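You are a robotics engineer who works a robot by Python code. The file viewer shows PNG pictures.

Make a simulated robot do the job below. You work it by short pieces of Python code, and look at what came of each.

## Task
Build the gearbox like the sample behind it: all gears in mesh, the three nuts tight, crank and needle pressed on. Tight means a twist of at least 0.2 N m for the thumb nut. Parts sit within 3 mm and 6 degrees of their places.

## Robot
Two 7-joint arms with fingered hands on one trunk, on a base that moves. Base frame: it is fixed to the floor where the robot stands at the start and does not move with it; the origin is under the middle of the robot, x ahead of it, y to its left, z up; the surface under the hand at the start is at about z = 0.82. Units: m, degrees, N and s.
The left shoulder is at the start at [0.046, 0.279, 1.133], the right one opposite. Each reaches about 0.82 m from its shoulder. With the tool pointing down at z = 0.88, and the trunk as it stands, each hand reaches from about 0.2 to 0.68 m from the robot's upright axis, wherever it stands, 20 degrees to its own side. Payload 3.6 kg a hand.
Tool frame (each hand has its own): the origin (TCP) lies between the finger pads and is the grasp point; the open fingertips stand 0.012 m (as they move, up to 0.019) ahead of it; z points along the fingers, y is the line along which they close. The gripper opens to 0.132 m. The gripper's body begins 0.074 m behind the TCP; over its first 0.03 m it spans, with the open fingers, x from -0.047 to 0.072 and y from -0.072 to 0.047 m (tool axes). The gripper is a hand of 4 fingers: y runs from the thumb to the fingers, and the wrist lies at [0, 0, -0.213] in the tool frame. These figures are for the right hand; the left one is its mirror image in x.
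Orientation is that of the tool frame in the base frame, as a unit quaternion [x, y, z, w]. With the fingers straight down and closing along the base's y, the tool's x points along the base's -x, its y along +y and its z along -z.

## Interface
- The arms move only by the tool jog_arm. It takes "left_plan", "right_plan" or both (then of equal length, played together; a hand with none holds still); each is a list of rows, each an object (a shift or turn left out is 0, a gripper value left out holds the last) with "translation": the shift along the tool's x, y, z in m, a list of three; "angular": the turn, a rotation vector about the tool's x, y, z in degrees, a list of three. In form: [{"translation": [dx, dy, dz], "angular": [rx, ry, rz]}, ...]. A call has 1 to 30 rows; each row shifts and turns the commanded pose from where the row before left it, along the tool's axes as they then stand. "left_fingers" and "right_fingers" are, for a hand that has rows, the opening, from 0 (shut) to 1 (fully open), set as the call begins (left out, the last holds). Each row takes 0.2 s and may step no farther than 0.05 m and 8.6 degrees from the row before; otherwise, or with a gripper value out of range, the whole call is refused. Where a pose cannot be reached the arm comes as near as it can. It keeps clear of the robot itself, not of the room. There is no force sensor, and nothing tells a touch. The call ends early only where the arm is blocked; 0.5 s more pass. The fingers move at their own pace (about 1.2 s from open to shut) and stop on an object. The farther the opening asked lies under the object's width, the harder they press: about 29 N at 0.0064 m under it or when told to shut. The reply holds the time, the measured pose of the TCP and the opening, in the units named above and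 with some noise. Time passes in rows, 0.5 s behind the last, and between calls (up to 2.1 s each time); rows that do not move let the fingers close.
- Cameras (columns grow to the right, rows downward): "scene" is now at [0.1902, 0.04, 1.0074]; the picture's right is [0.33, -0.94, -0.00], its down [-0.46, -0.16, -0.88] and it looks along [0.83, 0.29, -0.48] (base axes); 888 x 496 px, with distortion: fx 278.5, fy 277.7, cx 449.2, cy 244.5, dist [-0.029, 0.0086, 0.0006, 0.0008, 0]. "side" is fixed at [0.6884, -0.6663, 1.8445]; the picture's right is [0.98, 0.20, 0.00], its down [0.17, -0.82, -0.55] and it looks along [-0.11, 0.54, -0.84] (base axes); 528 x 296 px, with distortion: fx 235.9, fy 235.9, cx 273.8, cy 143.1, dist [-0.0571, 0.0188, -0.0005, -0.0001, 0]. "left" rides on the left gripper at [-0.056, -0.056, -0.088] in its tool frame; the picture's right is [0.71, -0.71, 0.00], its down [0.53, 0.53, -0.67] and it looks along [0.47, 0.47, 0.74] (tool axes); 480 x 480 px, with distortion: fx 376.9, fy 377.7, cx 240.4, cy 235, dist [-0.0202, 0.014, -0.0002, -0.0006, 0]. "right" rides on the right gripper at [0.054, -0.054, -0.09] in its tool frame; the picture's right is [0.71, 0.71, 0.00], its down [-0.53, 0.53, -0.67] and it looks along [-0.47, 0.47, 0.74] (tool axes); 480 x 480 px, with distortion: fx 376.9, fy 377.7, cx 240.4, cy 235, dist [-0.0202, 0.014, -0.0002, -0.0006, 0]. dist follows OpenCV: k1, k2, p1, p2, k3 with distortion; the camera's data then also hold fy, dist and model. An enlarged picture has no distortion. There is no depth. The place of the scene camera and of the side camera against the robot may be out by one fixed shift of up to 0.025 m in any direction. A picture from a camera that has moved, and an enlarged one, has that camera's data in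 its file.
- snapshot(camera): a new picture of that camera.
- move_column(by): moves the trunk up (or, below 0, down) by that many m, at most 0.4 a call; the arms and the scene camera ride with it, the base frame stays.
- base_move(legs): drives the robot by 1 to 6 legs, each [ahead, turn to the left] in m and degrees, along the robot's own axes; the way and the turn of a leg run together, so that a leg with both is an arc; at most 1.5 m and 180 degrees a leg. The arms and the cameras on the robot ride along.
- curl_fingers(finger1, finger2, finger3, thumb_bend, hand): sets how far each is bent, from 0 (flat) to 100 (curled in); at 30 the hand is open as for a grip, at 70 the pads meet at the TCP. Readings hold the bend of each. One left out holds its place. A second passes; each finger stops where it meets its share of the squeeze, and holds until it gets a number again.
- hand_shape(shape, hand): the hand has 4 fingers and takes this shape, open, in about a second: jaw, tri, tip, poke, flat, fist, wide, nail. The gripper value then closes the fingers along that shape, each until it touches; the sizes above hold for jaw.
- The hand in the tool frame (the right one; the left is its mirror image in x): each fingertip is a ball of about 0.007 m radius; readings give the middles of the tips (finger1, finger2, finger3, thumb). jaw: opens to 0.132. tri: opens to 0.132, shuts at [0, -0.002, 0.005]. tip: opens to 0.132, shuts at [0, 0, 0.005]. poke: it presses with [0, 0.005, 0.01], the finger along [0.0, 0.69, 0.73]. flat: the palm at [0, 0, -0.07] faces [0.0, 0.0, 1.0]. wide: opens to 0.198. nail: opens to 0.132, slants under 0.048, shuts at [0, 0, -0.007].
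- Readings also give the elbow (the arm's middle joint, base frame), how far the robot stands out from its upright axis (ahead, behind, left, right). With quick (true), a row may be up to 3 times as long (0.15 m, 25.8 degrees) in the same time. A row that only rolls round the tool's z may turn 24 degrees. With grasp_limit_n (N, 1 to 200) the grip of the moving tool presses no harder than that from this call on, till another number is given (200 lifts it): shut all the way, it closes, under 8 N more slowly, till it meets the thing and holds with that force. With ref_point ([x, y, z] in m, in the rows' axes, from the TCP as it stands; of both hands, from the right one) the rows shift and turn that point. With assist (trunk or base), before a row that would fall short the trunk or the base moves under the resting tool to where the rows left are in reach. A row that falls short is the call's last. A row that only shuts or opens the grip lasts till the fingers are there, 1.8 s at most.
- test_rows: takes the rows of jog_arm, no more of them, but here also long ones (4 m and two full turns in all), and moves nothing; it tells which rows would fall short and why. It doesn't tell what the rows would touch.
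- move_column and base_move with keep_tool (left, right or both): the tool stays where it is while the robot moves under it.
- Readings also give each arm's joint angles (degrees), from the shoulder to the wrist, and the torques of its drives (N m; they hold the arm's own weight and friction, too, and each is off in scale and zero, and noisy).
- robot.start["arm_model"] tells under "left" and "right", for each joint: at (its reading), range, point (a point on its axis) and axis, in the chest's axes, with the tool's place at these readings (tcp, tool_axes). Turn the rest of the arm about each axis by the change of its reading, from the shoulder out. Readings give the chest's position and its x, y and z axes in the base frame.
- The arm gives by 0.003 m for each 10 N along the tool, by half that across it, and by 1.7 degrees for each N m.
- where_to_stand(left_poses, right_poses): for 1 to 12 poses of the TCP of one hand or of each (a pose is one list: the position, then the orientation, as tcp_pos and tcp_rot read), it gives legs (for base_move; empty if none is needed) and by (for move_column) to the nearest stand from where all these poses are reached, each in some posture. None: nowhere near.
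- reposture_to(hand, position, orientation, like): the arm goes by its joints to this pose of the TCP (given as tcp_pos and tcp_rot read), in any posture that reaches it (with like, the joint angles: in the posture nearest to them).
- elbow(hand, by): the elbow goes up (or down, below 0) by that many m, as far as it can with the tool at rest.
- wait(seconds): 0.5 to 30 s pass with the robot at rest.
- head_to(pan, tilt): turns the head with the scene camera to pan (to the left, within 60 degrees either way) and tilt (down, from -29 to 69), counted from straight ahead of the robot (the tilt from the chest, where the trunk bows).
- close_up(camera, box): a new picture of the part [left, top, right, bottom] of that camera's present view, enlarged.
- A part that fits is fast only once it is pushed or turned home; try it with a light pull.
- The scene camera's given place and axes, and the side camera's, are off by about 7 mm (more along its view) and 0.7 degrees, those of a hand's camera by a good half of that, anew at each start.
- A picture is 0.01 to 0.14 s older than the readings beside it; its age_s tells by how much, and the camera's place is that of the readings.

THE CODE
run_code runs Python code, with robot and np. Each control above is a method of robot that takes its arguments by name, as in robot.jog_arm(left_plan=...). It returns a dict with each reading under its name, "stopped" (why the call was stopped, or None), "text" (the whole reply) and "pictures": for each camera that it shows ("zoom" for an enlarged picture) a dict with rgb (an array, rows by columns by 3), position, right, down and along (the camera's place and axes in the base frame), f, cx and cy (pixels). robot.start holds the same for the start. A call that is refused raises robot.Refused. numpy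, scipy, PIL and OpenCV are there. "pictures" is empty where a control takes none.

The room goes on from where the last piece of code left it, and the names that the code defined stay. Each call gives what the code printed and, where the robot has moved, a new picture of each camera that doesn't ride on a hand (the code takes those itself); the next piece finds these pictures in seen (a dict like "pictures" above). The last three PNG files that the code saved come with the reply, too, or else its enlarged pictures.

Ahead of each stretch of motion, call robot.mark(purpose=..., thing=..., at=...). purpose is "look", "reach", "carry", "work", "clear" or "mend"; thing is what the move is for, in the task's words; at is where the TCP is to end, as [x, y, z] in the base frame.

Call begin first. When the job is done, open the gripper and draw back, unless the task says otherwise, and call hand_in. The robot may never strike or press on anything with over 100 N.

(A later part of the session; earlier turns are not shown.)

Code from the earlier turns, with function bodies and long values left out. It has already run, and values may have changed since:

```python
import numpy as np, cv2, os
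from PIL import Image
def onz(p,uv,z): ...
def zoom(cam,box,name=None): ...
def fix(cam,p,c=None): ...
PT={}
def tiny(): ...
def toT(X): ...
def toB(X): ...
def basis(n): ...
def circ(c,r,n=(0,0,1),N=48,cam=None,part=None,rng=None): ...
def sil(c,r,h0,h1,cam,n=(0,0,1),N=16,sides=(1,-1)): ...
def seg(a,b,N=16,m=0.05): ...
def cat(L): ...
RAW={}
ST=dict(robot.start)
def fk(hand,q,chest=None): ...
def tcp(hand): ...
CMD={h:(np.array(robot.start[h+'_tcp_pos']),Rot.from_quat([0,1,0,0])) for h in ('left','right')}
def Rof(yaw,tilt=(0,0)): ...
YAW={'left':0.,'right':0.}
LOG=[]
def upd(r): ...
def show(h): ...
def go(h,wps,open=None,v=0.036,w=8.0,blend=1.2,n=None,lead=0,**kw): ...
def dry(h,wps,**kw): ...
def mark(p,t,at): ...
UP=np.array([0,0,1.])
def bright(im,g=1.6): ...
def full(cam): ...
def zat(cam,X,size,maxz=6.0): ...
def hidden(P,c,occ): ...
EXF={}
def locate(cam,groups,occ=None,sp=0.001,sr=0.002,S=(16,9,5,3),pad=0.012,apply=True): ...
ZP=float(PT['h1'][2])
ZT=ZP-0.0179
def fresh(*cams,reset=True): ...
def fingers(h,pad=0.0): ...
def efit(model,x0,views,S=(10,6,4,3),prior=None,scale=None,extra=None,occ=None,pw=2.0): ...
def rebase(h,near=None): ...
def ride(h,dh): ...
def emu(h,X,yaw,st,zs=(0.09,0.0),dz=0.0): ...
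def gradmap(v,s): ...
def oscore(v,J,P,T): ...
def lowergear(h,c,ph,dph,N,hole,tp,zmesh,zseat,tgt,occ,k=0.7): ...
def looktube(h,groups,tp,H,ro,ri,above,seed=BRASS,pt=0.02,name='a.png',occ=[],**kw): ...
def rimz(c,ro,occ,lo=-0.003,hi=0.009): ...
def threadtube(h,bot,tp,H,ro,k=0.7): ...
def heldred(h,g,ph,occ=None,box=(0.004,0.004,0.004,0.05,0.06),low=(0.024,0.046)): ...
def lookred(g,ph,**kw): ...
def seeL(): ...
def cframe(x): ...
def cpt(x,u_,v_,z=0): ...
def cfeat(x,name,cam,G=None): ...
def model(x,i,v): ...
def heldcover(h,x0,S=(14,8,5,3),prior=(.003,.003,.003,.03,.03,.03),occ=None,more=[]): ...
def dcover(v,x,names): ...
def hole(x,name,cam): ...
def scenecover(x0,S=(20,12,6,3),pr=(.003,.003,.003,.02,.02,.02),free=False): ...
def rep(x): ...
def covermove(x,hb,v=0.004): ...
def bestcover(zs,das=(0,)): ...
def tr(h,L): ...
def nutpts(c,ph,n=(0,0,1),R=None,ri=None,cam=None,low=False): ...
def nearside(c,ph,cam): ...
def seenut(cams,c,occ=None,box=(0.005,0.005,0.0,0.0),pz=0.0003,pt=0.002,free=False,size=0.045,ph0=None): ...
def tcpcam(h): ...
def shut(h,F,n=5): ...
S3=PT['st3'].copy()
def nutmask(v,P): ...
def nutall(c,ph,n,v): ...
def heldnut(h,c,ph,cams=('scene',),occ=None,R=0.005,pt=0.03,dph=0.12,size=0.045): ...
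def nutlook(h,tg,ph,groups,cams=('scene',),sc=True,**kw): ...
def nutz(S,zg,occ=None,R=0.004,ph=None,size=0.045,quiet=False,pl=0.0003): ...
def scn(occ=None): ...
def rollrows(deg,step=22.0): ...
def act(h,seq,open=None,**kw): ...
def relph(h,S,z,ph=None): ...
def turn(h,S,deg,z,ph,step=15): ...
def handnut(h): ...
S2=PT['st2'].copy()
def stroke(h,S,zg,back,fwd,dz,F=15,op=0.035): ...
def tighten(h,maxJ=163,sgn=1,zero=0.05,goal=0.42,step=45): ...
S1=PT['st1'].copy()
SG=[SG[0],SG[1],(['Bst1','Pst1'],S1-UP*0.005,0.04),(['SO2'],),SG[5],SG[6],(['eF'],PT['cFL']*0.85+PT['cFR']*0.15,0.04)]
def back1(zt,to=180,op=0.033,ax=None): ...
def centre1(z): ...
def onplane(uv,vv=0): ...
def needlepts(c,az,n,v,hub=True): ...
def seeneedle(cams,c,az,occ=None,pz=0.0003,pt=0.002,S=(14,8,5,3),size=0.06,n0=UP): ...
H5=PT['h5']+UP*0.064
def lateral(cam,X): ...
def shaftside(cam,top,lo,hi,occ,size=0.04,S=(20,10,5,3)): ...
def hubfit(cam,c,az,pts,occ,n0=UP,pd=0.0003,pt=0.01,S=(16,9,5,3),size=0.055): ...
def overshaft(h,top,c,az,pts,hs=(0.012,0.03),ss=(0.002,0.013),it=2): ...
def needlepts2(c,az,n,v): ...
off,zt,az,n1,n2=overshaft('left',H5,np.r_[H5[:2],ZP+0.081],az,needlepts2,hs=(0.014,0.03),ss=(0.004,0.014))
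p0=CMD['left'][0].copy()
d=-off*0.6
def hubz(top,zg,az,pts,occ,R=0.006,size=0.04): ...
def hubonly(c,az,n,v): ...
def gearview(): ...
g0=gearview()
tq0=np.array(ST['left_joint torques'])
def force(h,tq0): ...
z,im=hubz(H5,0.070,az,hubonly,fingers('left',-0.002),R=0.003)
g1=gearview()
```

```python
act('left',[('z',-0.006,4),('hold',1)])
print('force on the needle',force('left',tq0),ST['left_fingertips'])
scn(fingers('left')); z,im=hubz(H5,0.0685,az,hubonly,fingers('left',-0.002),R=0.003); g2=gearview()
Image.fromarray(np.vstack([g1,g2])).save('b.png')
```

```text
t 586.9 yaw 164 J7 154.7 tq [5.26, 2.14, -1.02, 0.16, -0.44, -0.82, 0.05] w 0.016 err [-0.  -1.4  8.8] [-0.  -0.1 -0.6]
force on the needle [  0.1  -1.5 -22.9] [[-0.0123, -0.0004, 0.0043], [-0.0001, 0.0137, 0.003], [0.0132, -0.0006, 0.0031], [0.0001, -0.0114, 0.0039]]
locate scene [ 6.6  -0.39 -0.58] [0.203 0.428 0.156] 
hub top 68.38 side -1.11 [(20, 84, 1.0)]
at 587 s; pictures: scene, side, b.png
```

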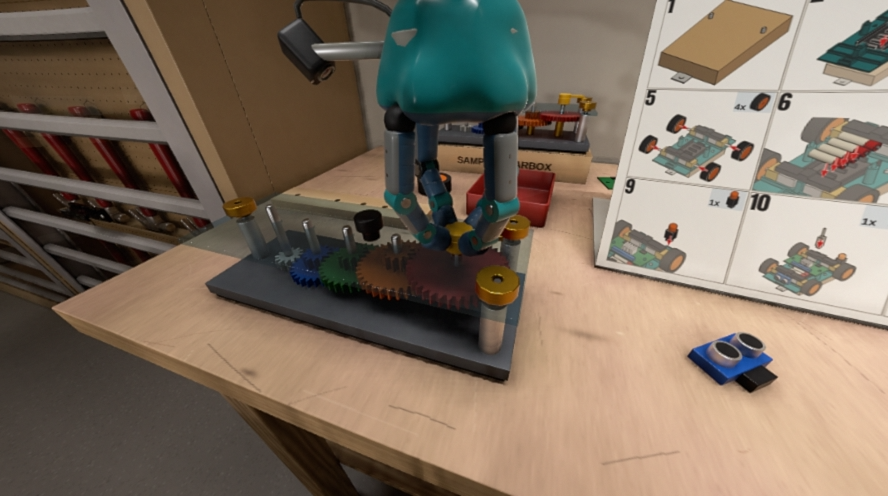

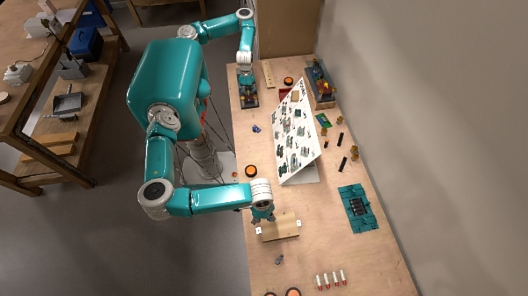

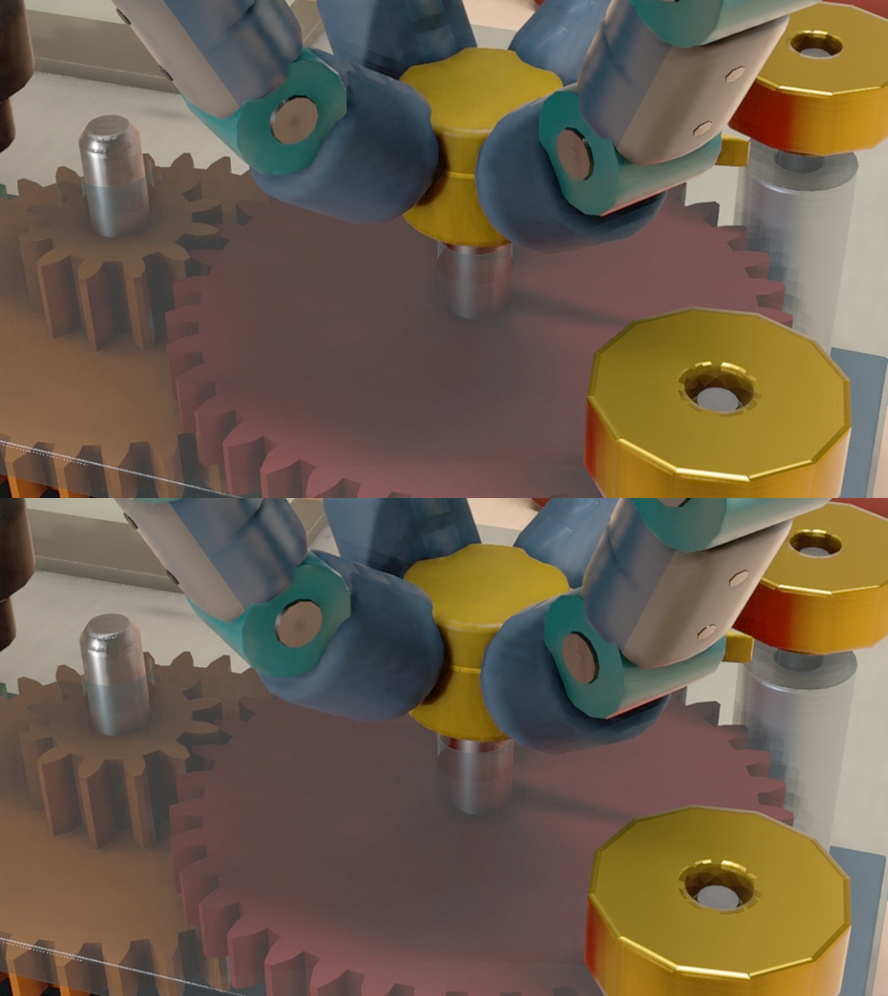

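```python
act('left',[('z',0.011,4),('z',0.0035,3),('hold',1)])
print('force on the needle',force('left',tq0),ST['left_fingertips'])
scn(fingers('left')); z,im=hubz(H5,0.071,az,hubonly,fingers('left',-0.002),R=0.004); g3=gearview()
Image.fromarray(np.vstack([g0,g3])).save('b.png')
```

```text
t 588.6 yaw 164 J7 154.7 tq [13.55, 4.49, 5.65, -0.37, -0.68, -0.17, 0.03] w 0.016 err [-1.4 -1.2 -1.3] [ 0.1  0.5 -0.5]
force on the needle [2.3 0.1 3.4] [[-0.0123, -0.0004, 0.0043], [-0.0004, 0.0135, 0.006], [0.0132, -0.0006, 0.0031], [-0.0002, -0.0118, 0.0029]]
locate scene [ 6.35 -0.54 -0.58] [0.218 0.387 0.155] 
hub top 69.49 side -1.09 [(24, 84, 0.31)]
at 589 s; pictures: scene, side, b.png
```

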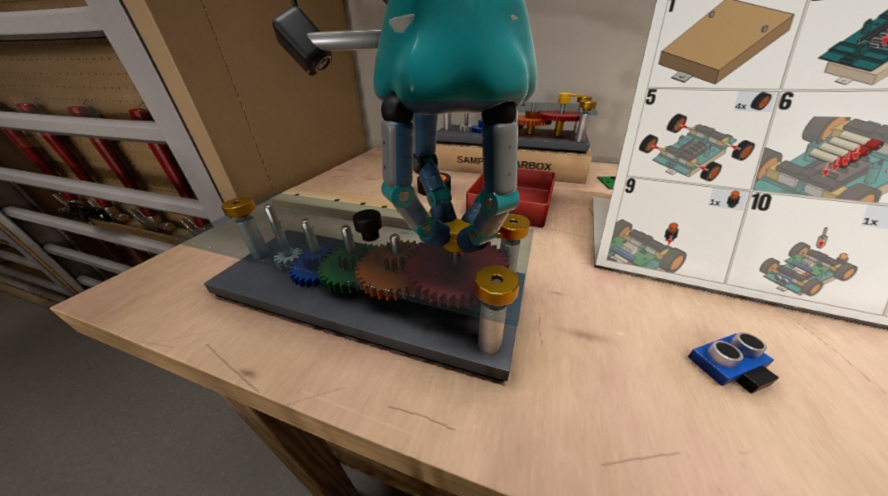

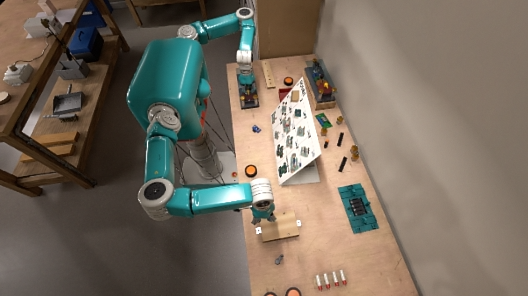

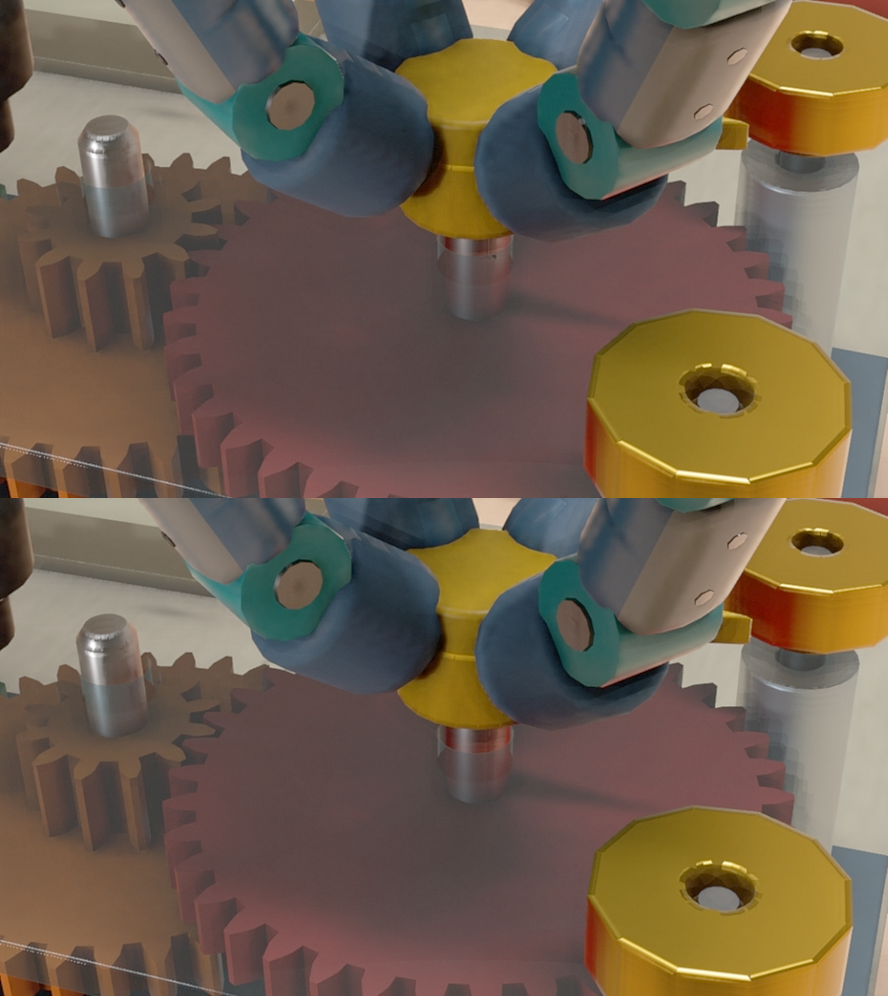

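```python
act('left',[('z',-0.0045,3),('hold',1)])
print('force',force('left',tq0))
p0=CMD['left'][0].copy(); park=toB([0.40,0.20,1.0])
mark('clear','needle',park)
wps=[(p0+UP*0.03,None,None,0.012),(toB([0.425,0.12,0.975]),None,(0,0),0.025),(park,156.8,None,0.03)]
print(dry('left',wps))
go('left',wps,open=0.031,lead=3)
scn(fingers('left')); g4=gearview(); z,im=hubz(H5,0.069,az,hubonly,fingers('left'),R=0.003)
Image.fromarray(np.vstack([g0,g4])).save('b.png')
Image.fromarray(im).save('a.png')
```

```text
t 589.6 yaw 164 J7 154.4 tq [11.87, 4.69, 4.57, -0.17, -0.78, -0.14, 0.07] w 0.016 err [0.2 0.7 0.8] [-0.   0.5 -0.7]
force [ 2.   1.3 -0.6]
every row is in reach
left t 593.4 T [0.4 0.2 1. ] yaw 156.8 err mm [ 0.7  0.3 -0.3] deg [-0.   -0.   -0.12] w 0.0319 q [86.9, 75.1, -63.6, 141.5, -72.8, 88.5, 138.9]
locate scene [ 6.36 -0.45 -0.41] [0.199 0.409 0.138] 
hub top 69.34 side -0.85 [(49, 84, 0.46)]
at 593 s; pictures: scene, side, b.png, a.png
```

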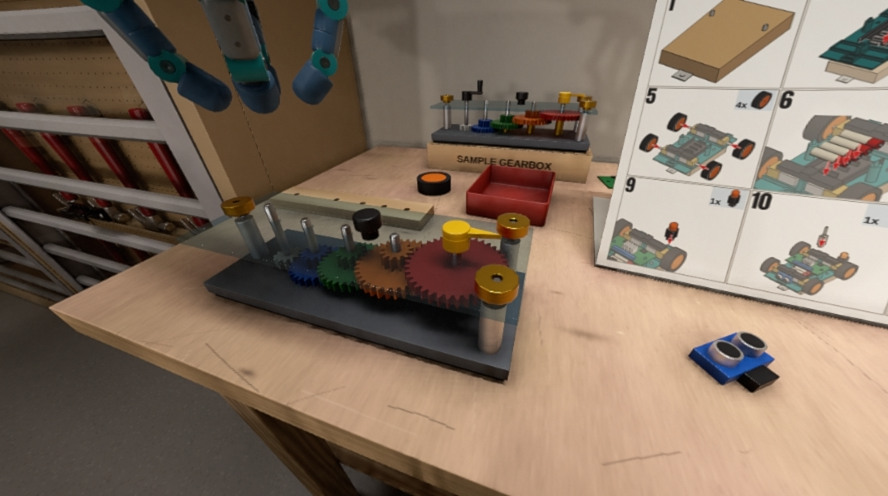

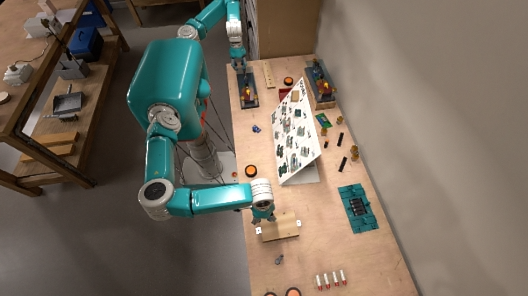

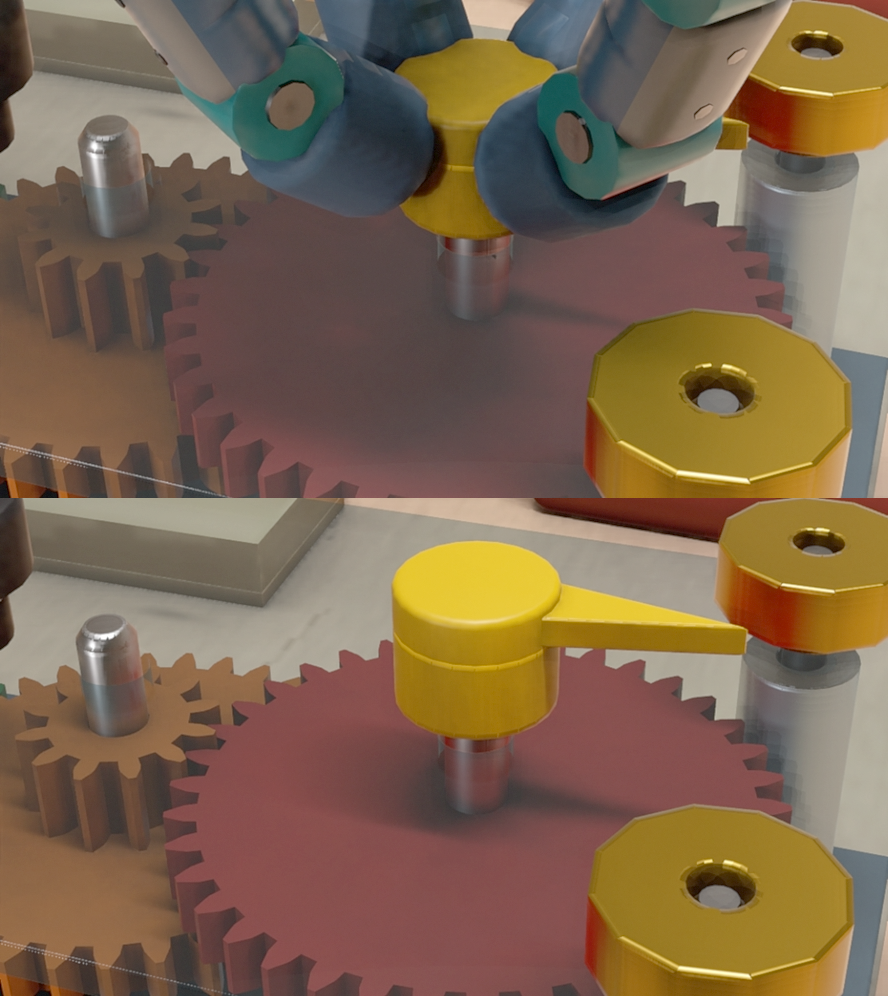

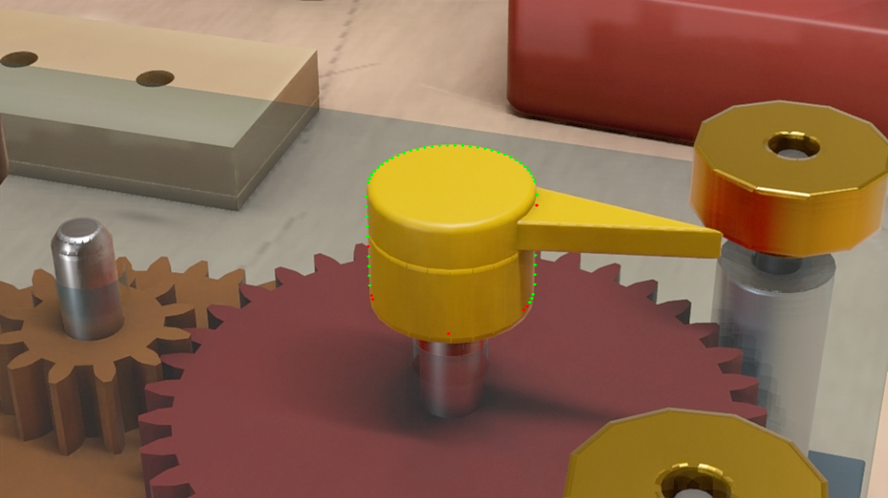

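```python
x,y,hd=ST['robot x, y, heading']; o=toT([x,y,0])[:2]; phi=hd-21.83
piv=o+0.056*np.array([np.cos(np.radians(phi)),np.sin(np.radians(phi))]); print(o,phi,piv)
sp=robot.start['pictures']['side']; fresh('side')
a=cv2.resize(sp['rgb'][120:250,140:290],None,fx=5,fy=5,interpolation=cv2.INTER_CUBIC); b=cv2.resize(RAW['side']['rgb'][120:250,140:290],None,fx=5,fy=5,interpolation=cv2.INTER_CUBIC)
Image.fromarray(bright(np.hstack([a,b]),1.3)).save('a.png')
print([(l['t'],l['robot x, y, heading']) for i,l in enumerate(LOG) if 'robot x, y, heading' in l and (i==0 or abs(l['robot x, y, heading'][2]-LOG[i-1].get('robot x, y, heading',[0,0,0])[2])>1 or abs(l['robot x, y, heading'][0]-LOG[i-1].get('robot x, y, heading',[0,0,0])[0])>0.01)])
z=zoom('side',[250,238,310,272]); vC=fix('side',z); Image.fromarray(bright(z['rgb'],1.2)).save('b.png')
```

```text
[0.0821 0.0132] -8.229999999999999 [0.1375 0.0052]
[(3.3, [0.0016, -0.0011, -0.1]), (118.3, [0.0778, 0.0252, -29.0]), (134.6, [0.0913, -0.0175, 13.2]), (173.6, [0.105, -0.0354, 40.3]), (178.4, [-0.0501, -0.0684, 36.2]), (180.4, [0.0743, 0.0237, 36.1]), (330.1, [0.0714, 0.0428, 13.6])]
at 593 s; pictures: a.png, b.png
```

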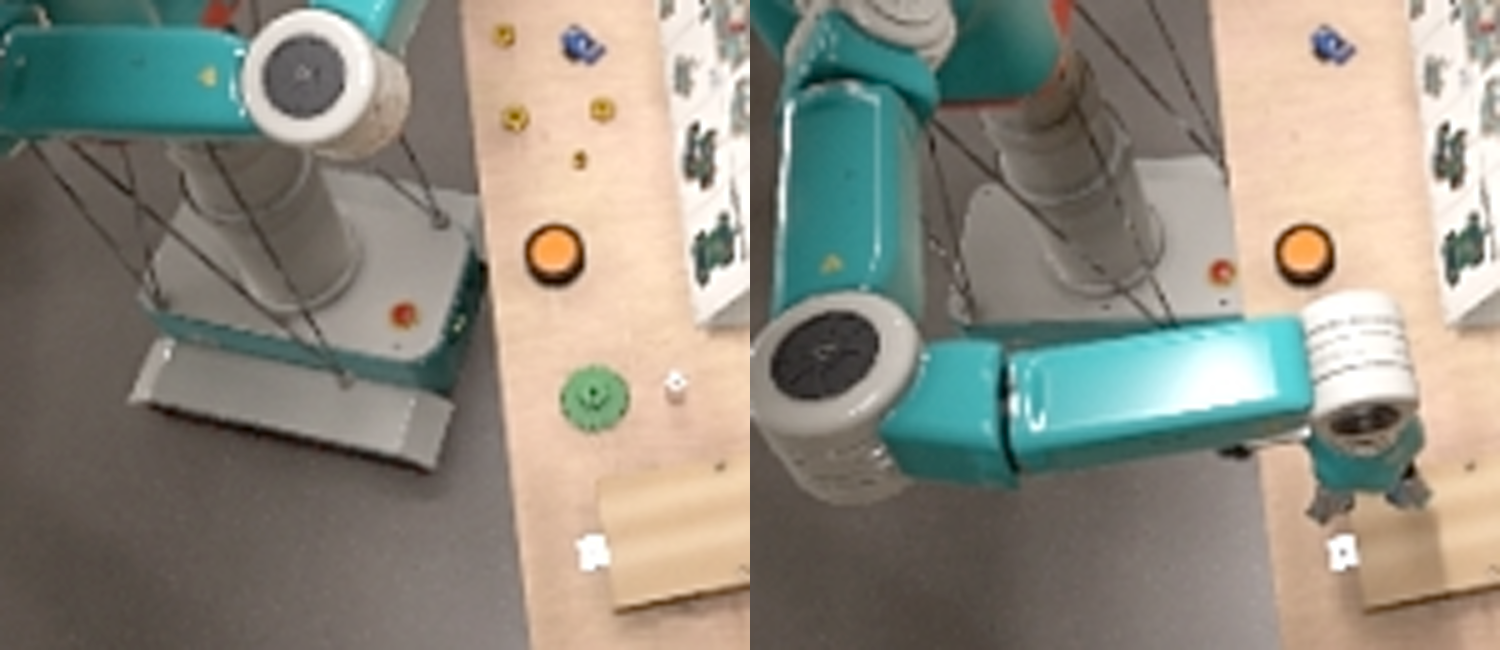

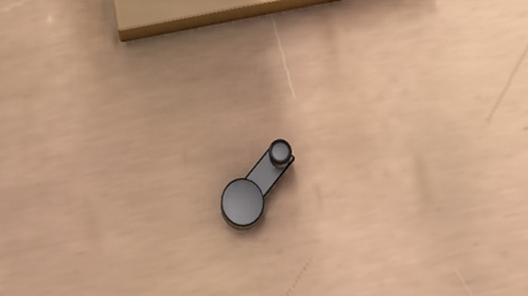

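```python
sp2=fix('side',sp)
def S(uv,z): return onz(sp2,(140+(uv[0]+0.5)/5-0.5,120+(uv[1]+0.5)/5-0.5),z).round(3)
for nm,uv in dict(fenderFR=(436,470),fenderFRtop=(404,450),fenderRR=(130,405),fenderFin=(457,400),bodyFR=(420,360),bodyRR=(145,295),bodyFL=(470,235),fenderFL=(478,195)).items():
    print(nm,[S(uv,z).tolist() for z in (0.08,0.14,0.2,0.28)])
hc=onz(vC,(242,201),ZT+0.015); hh=onz(vC,(280,151),ZT+0.033); print(toT(hc),toT(hh),np.linalg.norm((hh-hc)[:2]),np.degrees(np.arctan2(*toT(hh-hc)[1::-1])))
f=full('side')
print('block corners',[toT(onz(vC,uv,z_)).round(3) for uv in [(120,31),(120,41)] for z_ in (ZT,ZT+0.03)])
print(toT(onz(fix('side',RAW['side']),(140+1305/5-150,120+255/5),ZT+0.02)))
```

```text
fenderFR [[0.248, -0.221, 0.08], [0.263, -0.236, 0.14], [0.278, -0.251, 0.2], [0.297, -0.27, 0.28]]
fenderFRtop [[0.191, -0.202, 0.08], [0.208, -0.217, 0.14], [0.225, -0.233, 0.2], [0.247, -0.254, 0.28]]
fenderRR [[-0.249, -0.224, 0.08], [-0.217, -0.239, 0.14], [-0.185, -0.254, 0.2], [-0.143, -0.273, 0.28]]
fenderFin [[0.247, -0.11, 0.08], [0.262, -0.129, 0.14], [0.277, -0.147, 0.2], [0.297, -0.172, 0.28]]
bodyFR [[0.171, -0.059, 0.08], [0.188, -0.08, 0.14], [0.206, -0.1, 0.2], [0.229, -0.127, 0.28]]
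bodyRR [[-0.306, -0.046, 0.08], [-0.272, -0.067, 0.14], [-0.238, -0.088, 0.2], [-0.193, -0.115, 0.28]]
bodyFL [[0.184, 0.169, 0.08], [0.202, 0.141, 0.14], [0.219, 0.113, 0.2], [0.241, 0.076, 0.28]]
fenderFL [[0.176, 0.246, 0.08], [0.193, 0.215, 0.14], [0.211, 0.184, 0.2], [0.234, 0.143, 0.28]]
[ 0.4308 -0.7611  0.8348] [ 0.4509 -0.746   0.8528] 0.02516550723186608 36.86351767481116
block corners [array([ 0.387, -0.677,  0.82 ]), array([ 0.387, -0.682,  0.85 ]), array([ 0.386, -0.681,  0.82 ]), array([ 0.387, -0.686,  0.85 ])]
[ 0.3809 -0.3597  0.8398]
at 593 s; pictures: none, as the robot has not moved
```

```python
XC=toB([0.429,-0.756,ZT+0.015]); H1=PT['h1']+UP*0.064
for phi in (23,25,27,29):
    o=piv-0.056*np.array([np.cos(np.radians(phi)),np.sin(np.radians(phi))])
    print(phi,[emu('right',X,yaw,(*o,phi)) for X,yaw in [(XC+UP*0.003,14),(XC+UP*0.06,14),(toB([0.40,-0.60,0.96]),-25),(H1+UP*0.0,-113),(H1+UP*0.04,-113)]])
r=robot.where_to_stand(right_poses=[[*(XC+UP*0.003),*Rof(14).as_quat()],[*(H1+UP*0.0),*Rof(-113).as_quat()],[*(H1+UP*0.04),*Rof(-113).as_quat()]]); print(r['text'])
```

```text
23 ['ok', 'ok', 'ok', 'body:3', 'body:9']
25 ['ok', 'ok', 'joint 1, 6 at :14', 'ok', 'ok']
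27 ['ok', 'ok', 'joint 1, 6 at :32', 'ok', 'ok']
29 ['ok', 'ok', 'joint 1, 6 at :50', 'ok', 'ok']
legs: [[0.0, -90.0], [0.075, 0.0], [0.0, 150.0]]
by: 0.0
at 593 s; pictures: scene, side
```

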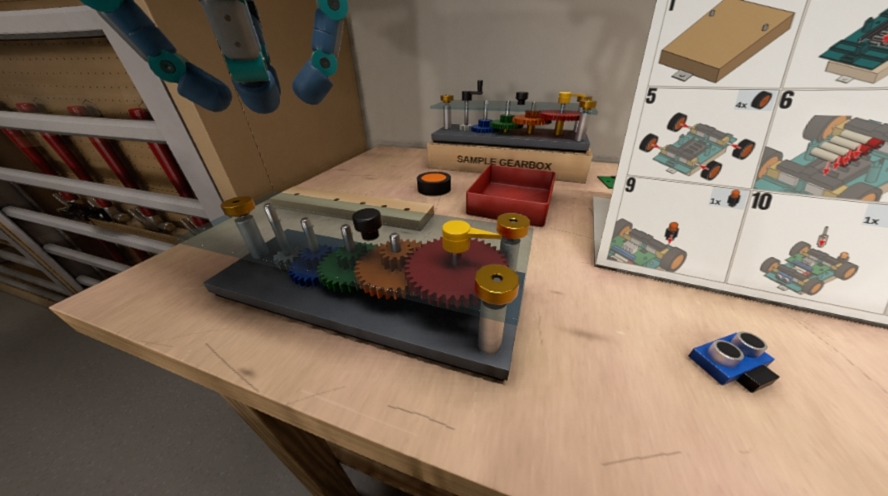

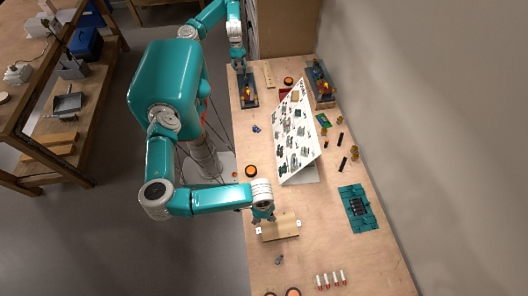

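```python
for yaw in (14,104,-76):
    print(yaw,dry('right',[(XC+UP*0.09,yaw,(0,0),0.03),(XC+UP*0.04,None,None,0.02),(XC+UP*0.002,None,None,0.02)]))
for phi in (-8,-4,0,4,8,12):
    o=piv-0.056*np.array([np.cos(np.radians(phi)),np.sin(np.radians(phi))])
    print(phi,[emu('right',X,yaw,(*o,phi)) for X,yaw in [(XC+UP*0.002,14),(XC+UP*0.002+toB([0.004,-0.006,0]),14),(XC+UP*0.06,14),(toB([0.45,-0.25,0.96]),-60)]])
tiny()
```

```text
14 every row is in reach
104 right hand would fall short: row 15, 16, 17, 18, 21 (row 15: joint 7 at its end (1 is at the shoulder); short by 0.011 m and 8.0 degrees; another posture of the arm reaches the last pose; with assist the robot looks for a place from which the rows are in reach)
-76 every row is in reach
-8 ['ok', 'far:33', 'ok', 'ok']
-4 ['ok', 'ok', 'ok', 'ok']
0 ['ok', 'ok', 'ok', 'ok']
4 ['ok', 'ok', 'ok', 'ok']
8 ['ok', 'ok', 'ok', 'ok']
12 ['ok', 'ok', 'ok', 'ok']
at 593 s; pictures: scene, side, t.png
```

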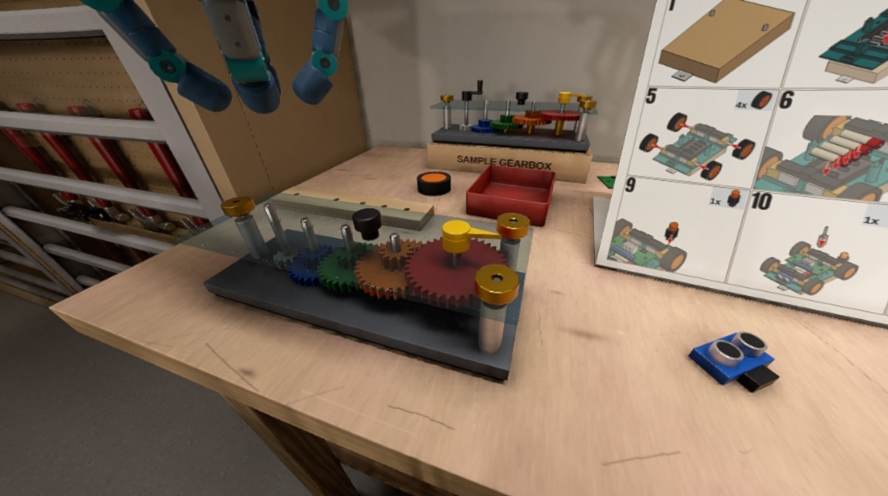

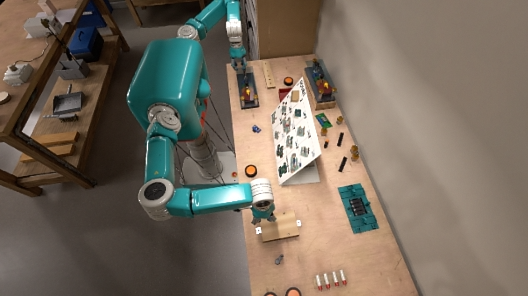

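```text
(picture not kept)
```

```python
mark('reach','crank',XC+UP*0.003)
h0=ST['robot x, y, heading'][2]
r=robot.base_move(legs=[[0,12.0]],keep_tool='right'); upd(r); print(r['stopped'],ST['robot x, y, heading'])
dh=ST['robot x, y, heading'][2]-h0
ride('left',dh); rebase('right'); show('right')
yc=37+21.83-45
wps=[(XC+UP*0.095+toB([-0.003,0.015,0]),yc,(0,0),0.03),(XC+UP*0.042,None,None,0.016)]
print(dry('right',wps+[(XC+UP*0.002,None,None,0.02)]))
go('right',wps,open=0.034)
fresh('right')
v=zat('right',XC+UP*0.006+0.01*toB([0.8,0.6,0]),0.075)
Image.fromarray(np.hstack([RAW['right']['rgb'],bright(v['rgb'])])).save('a.png')
```

```text
None [0.0754, 0.0312, 26.0]
left t 596.3 T [0.3529 0.2621 0.9987] yaw 169.2 err mm [0. 0. 0.] deg [ 0.12  0.1  -0.56] w 0.0319 q [85.9, 77.6, -63.1, 141.8, -72.7, 88.6, 136.7]
right t 596.3 T [ 0.404  -0.601   0.9593] yaw -24.8 err mm [0. 0. 0.] deg [-0.  0.  0.] w 0.0379 q [40.5, 123.2, -62.0, 103.0, 116.5, -67.4, -47.7]
every row is in reach
right t 598.7 T [ 0.429  -0.756   0.8768] yaw 13.8 err mm [-1.7  0.7 -0.6] deg [ 0.34  0.04 -0.28] w 0.0346 q [37.6, 99.0, -67.0, 53.8, 119.4, -71.4, -116.7]
at 599 s; pictures: scene, side, a.png
```

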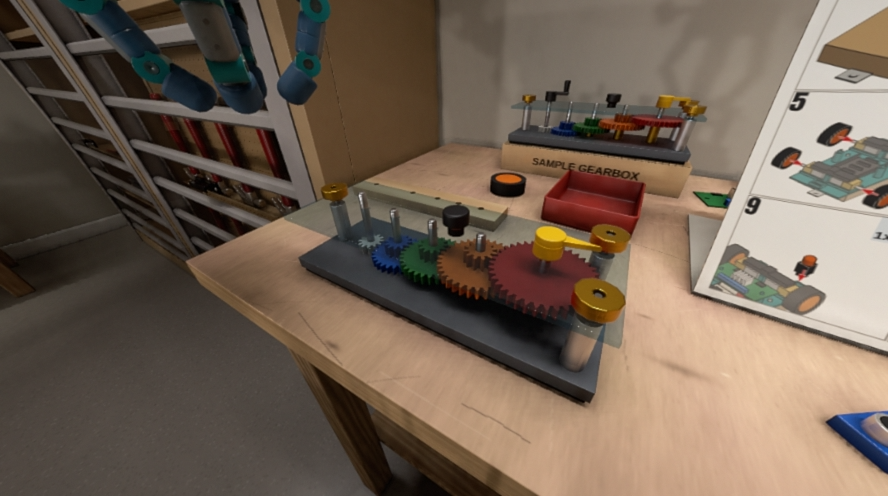

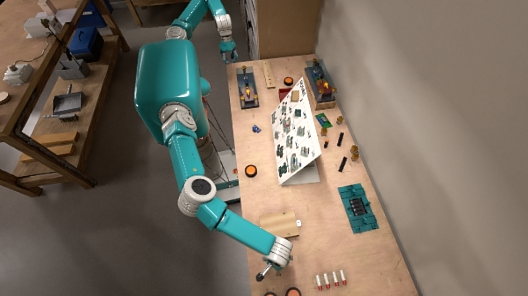

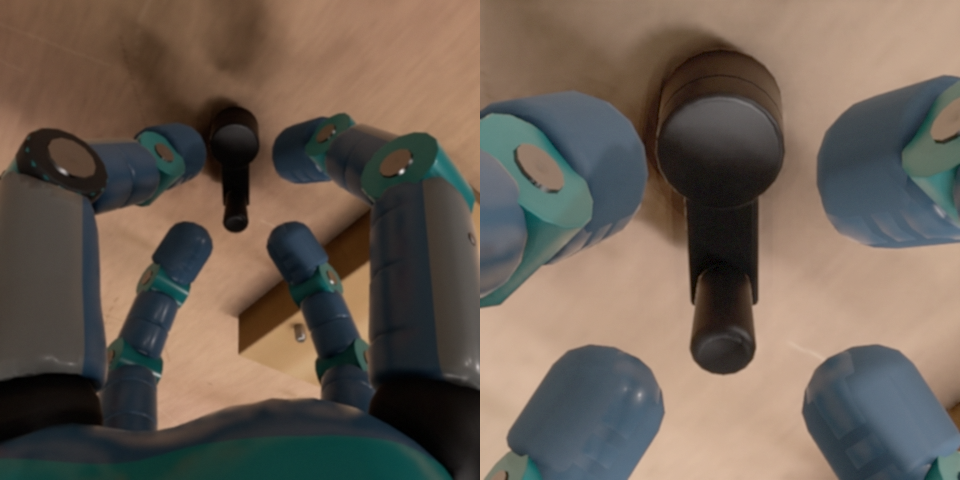

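```python
src='''
CK=dict(aw=0.006,hr=0.005,L=0.025)
def crankpts(c,az,n,v):
    """c: middle of the hub's top"""
    e1,e2,n=basis(n); u=np.cos(az)*e1+np.sin(az)*e2; w=np.cross(n,u); hc=c+u*CK['L']; cam=np.array(v['position'])
    L=[sil(c,0.01,-0.0015,-0.014,v,n,N=10),circ(c-n*0.0147,0.0099,n,N=48,cam=v,part='near',rng=80)]
    P,T=circ(c-n*0.0005,0.0098,n,N=48,cam=v,part='far',rng=85); k=(P-c)@u<0.0065; L.append((P[k],T[k]))
    for s in (1,-1):
        low=0.004 if (cam-c-w*s*CK['aw'])@(w*s)>0 else 0
        L.append(seg(c+u*0.011+w*s*CK['aw']-n*low,c+u*(0.030 if low or abs((cam-c)@w)<0.03 else 0.018)+w*s*CK['aw']-n*low,12,0.05))
    L.append(sil(hc,CK['hr']-0.0002,0.009,0.0165,v,n,N=8)); L.append(circ(hc+n*0.0172,CK['hr']-0.0004,n,N=24,cam=v,part='far',rng=75))
    return cat(L)
'''
open('lib28.py','w').write(src); exec(src)
c0=onz(v,(240,150),ZT+0.015); h0_=onz(v,(243,350),ZT+0.033); print(toT(c0),toT(h0_),np.linalg.norm((h0_-c0)[:2]),np.linalg.norm(onz(v,(209,250),ZT+0.015)-onz(v,(278,250),ZT+0.015)))
az=np.arctan2(*(h0_-c0)[1::-1])
x,q,ims=efit(lambda x,i,v:crankpts(c0+x[:3],az+x[3],UP,v),np.zeros(4),[v],S=(10,6,3),prior=[.003,.003,.0003,.1],occ=fingers('right',0.001),scale=[1e-3]*3+[.05])
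t=c0+x[:3]; az+=x[3]; print(q,toT(t),np.degrees(az)-21.83,toT(t-tcp('right')[0])*1000,toT(t-tcpcam('right'))*1000)
Image.fromarray(cv2.resize(ims[0],None,fx=1.5,fy=1.5)).save('a.png')
```

```text
[ 0.427  -0.7574  0.8348] [ 0.4466 -0.7422  0.8528] 0.024799198415676828 0.011422350064741378
[(74, 107, 0.7)] [ 0.4272 -0.7572  0.8349] 37.097281079792864 [ -0.4817  -2.3919 -41.3116] [ -2.1638  -1.8112 -42.9732]
at 599 s; pictures: a.png
```

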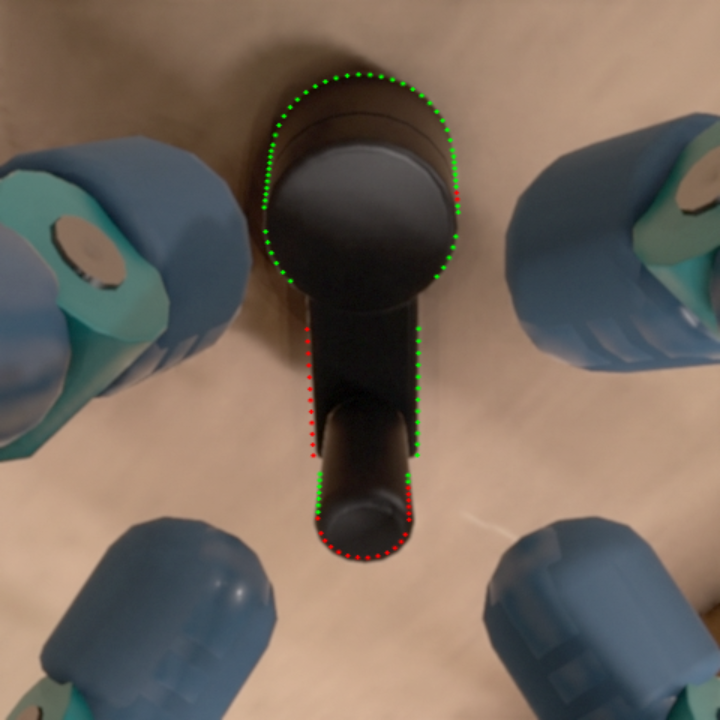

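```python
CK.update(aw=0.0057,hr=0.0053)
pT=(tcp('right')[0]+tcpcam('right'))/2; d=np.r_[t[:2],ZT+0.0172]+toB([0.0012,-0.0006,0])-pT; p0=CMD['right'][0].copy(); print(toT(d)*1000)
go('right',[(p0+d*[1,1,0.25],np.degrees(az)-45,None,0.009),(p0+d,None,None,0.009)],open=0.038); print(ST['right_joint torques'])
shut('right',22,n=6)
fresh('right')
v=zat('right',t+UP*0.003+0.01*toB([0.8,0.6,0]),0.07)
x,q,ims=efit(lambda x,i,v:crankpts(t+x[:3],az+x[3],UP,v),np.zeros(4),[v],S=(14,8,5,3),prior=[.003,.003,.0003,.1],occ=fingers('right',0.0),scale=[1e-3]*3+[.05])
t=t+x[:3]; az+=x[3]; print(q,toT(t),np.degrees(az)-21.83,toT(t-tcp('right')[0])*1000,toT(t-tcpcam('right'))*1000)
Image.fromarray(np.hstack([bright(v['rgb']),ims[0]])).save('a.png')
```

```text
[ -0.1227  -2.7016 -40.0049]
right t 600.5 T [ 0.4289 -0.7587  0.8368] yaw 13.9 err mm [-1.1  1.1 -1.5] deg [0.21 0.14 0.1 ] w 0.0384 q [34.6, 94.4, -67.1, 50.3, 120.0, -67.8, -118.8]
[7.63, 19.4, 2.89, -1.53, 0.17, -0.05, 0.04]
t 602.9 w 0.0145 [[0.0115, 0.0, 0.004], [0.0, 0.0157, 0.005], [-0.0152, 0.0004, 0.0053], [-0.0003, -0.0099, 0.0044]]
[(25, 107, 1.39)] [ 0.4274 -0.7572  0.8349] 36.62391479683229 [-0.5652  0.1173 -0.6332] [-2.9493  0.8456 -1.281 ]
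at 603 s; pictures: scene, side, a.png
```

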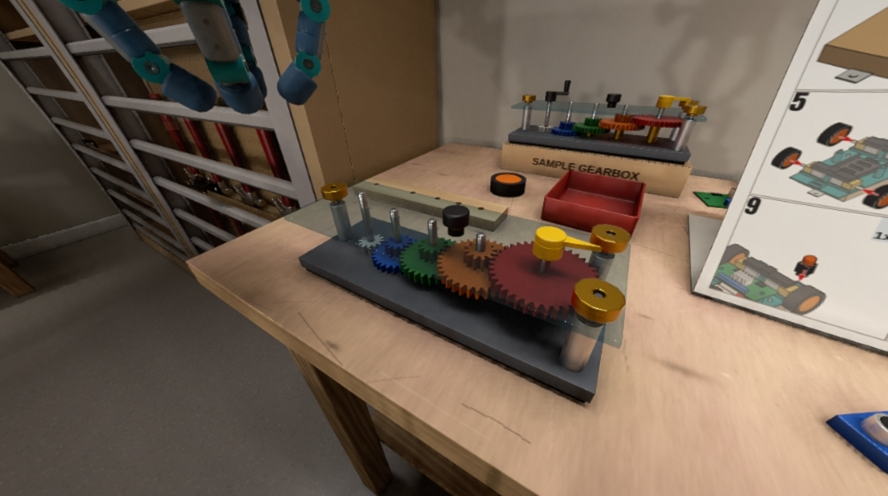

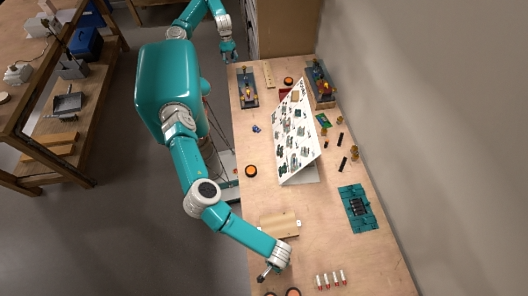

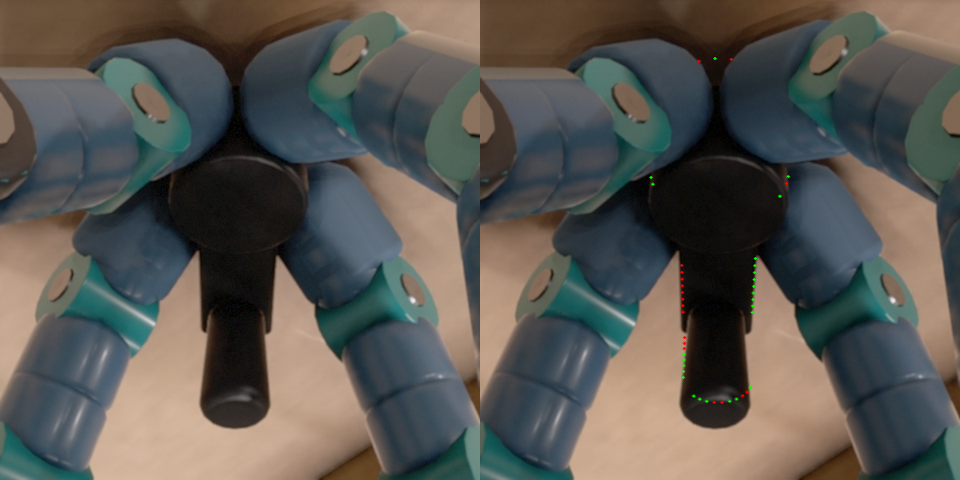

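```python
mark('carry','crank',H1+UP*0.009)
p0=CMD['right'][0].copy(); y0=YAW['right']; yF=y0+(270-37.0-360); dphi=22.0
rel=toT(H1)[:2]-piv; c_,s_=np.cos(np.radians(-dphi)),np.sin(np.radians(-dphi)); pre=piv+np.array([c_*rel[0]-s_*rel[1],s_*rel[0]+c_*rel[1]]); print(pre,yF)
wps=[(p0+UP*0.03,None,None,0.012),(toB([0.425,-0.73,0.93]),y0-8,None,0.025),(toB([0.43,-0.55,0.955]),y0-40,None,0.036),(toB([0.44,-0.25,0.96]),y0-85,None,0.04),(toB([0.455,0.0,0.96]),y0-125,None,0.04),(toB([pre[0]-0.005,pre[1]-0.005,0.955]),yF-dphi,None,0.034)]
print(dry('right',wps))
go('right',wps,v=0.04)
print(ST['right_fingertips'])
```

```text
[0.5062 0.1417] -113.07271892020714
every row is in reach
right t 610.4 T [0.5012 0.1367 0.955 ] yaw -135.1 err mm [-0.7  0.8  0.5] deg [0.11 0.04 0.36] w 0.0136 q [95.3, 3.6, -65.1, 64.8, 85.6, -96.1, 149.6]
[[0.0115, 0.0, 0.004], [-0.0005, 0.0157, 0.0041], [-0.0146, -0.0003, 0.0037], [-0.0004, -0.0092, 0.0032]]
at 610 s; pictures: scene, side
```

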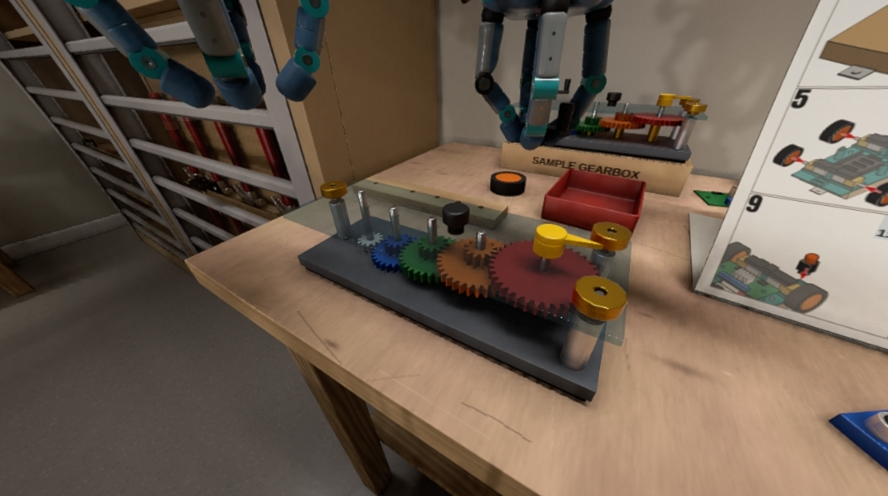

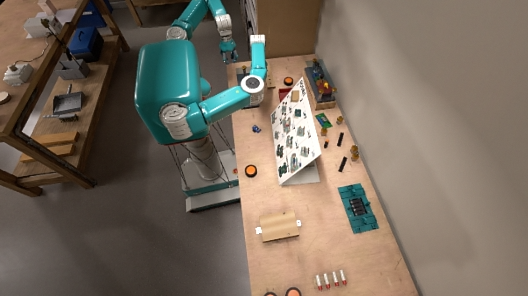

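```python
for dphi in (22,23,24):
    c_,s_=np.cos(np.radians(-dphi)),np.sin(np.radians(-dphi)); pre=piv+np.array([c_*rel[0]-s_*rel[1],s_*rel[0]+c_*rel[1]])
    print(dphi,[dry('right',[(toB([pre[0]+da,pre[1]+db,0.93]),yF-dphi),(toB([pre[0]+da,pre[1]+db,0.895]),)])[:30] for da,db in ((0,0),(0,0.008),(-0.006,0.006))])
h0=ST['robot x, y, heading'][2]
r=robot.base_move(legs=[[0,23.0]]); upd(r); print(r['stopped'],ST['robot x, y, heading'])
dh=ST['robot x, y, heading'][2]-h0
r=robot.head_to(pan=-6,tilt=31); upd(r)
ride('right',dh); ride('left',dh)
ecc=toB([0,-0.003,0])
wps=[(H1+UP*0.038-ecc,yF,None,0.016),(H1+UP*0.026-ecc,None,None,0.01)]
print(dry('right',wps+[(H1-UP*0.005-ecc,None,None,0.01)]))
```

```text
22 ['every row is in reach', 'every row is in reach', 'every row is in reach']
23 ['every row is in reach', 'every row is in reach', 'every row is in reach']
24 ['every row is in reach', 'every row is in reach', 'every row is in reach']
None [0.089, 0.0215, 48.1]
right t 614.0 T [0.4218 0.2718 0.9565] yaw -113.0 err mm [0. 0. 0.] deg [ 0.16 -0.03  0.64] w 0.0141 q [95.2, 3.5, -65.1, 64.9, 85.6, -96.1, 149.7]
left t 614.0 T [0.2395 0.3294 0.9989] yaw 191.3 err mm [0. 0. 0.] deg [ 0.1   0.13 -0.05] w 0.0319 q [85.9, 77.8, -62.9, 141.8, -72.5, 88.7, 136.5]
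every row is in reach
at 614 s; pictures: scene, side
```

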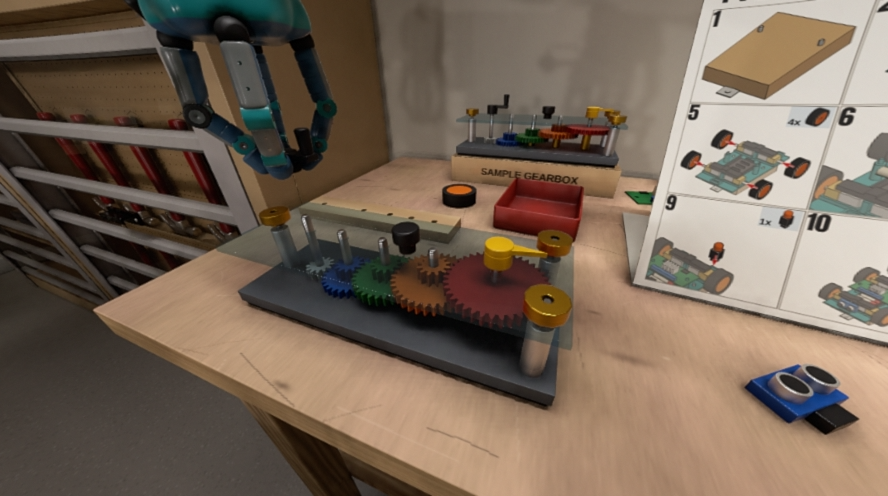

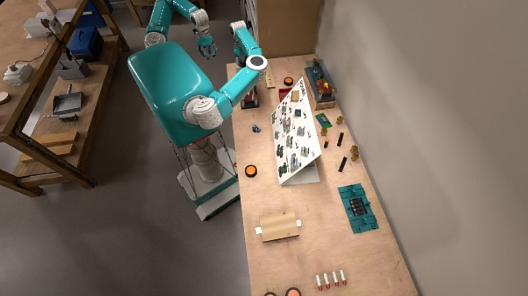

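```python
go('right',wps)
for k,S_ in (('N1',S1),('N2',S2),('N3',S3)):
    EXF[k]=(lambda S_:lambda c:circ(np.r_[S_[:2],ZP+0.0618],0.00335,N=24))(S_)
SG=[SG[0],SG[1],(['SO1'],),(['SO2'],),SG[4],SG[5],SG[6],(['N2'],np.r_[S2[:2],ZP+0.06],0.03),(['N3'],np.r_[S3[:2],ZP+0.06],0.03)]
fresh('scene','left','right')
ims=locate('scene',SG[:7],sp=0.006,sr=0.005,S=(40,25,12,6,3),pad=0.02,occ=fingers('right'))
ims=locate('scene',SG,sp=0.003,sr=0.003,S=(8,5,3),pad=0.02,occ=fingers('right'))
tg=tcp('right')[0]+ecc-UP*0.002
v1=zat('scene',tg-UP*0.012+toB([0,-0.008,0]),0.07); v2=zat('right',tg-UP*0.01+toB([0,-0.006,0]),0.085)
Image.fromarray(np.hstack([bright(v1['rgb'],2)[:480],bright(v2['rgb'],2)])).save('a.png')
Image.fromarray(bright(RAW['left']['rgb'])).save('b.png')
```

```text
right t 615.3 T [0.4282 0.2729 0.9277] yaw -113.1 err mm [ 1.6 -0.9 -1.3] deg [ 0.16 -0.03  0.74] w 0.0139 q [92.5, 2.9, -66.8, 64.0, 83.5, -93.9, 148.4]
locate scene [ 6.32 -0.4  -0.05] [0.15  0.427 0.165] [(40, 100, 0.19), (45, 100, 0.15), (23, 28, 0.9), (28, 28, 0.36), (14, 30, 0.19), (20, 30, 0.12), (40, 100, 0.36)]
locate scene [-0.51  1.17  0.95] [-0.219  0.029 -0.152] [(41, 100, 0.16), (43, 100, 0.35), (25, 28, 0.82), (1, 28, 1.76), (15, 30, 0.3), (20, 30, 0.42), (38, 100, 0.19), (11, 24, 1.61), (21, 24, 0.74)]
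at 615 s; pictures: scene, side, a.png, b.png
```

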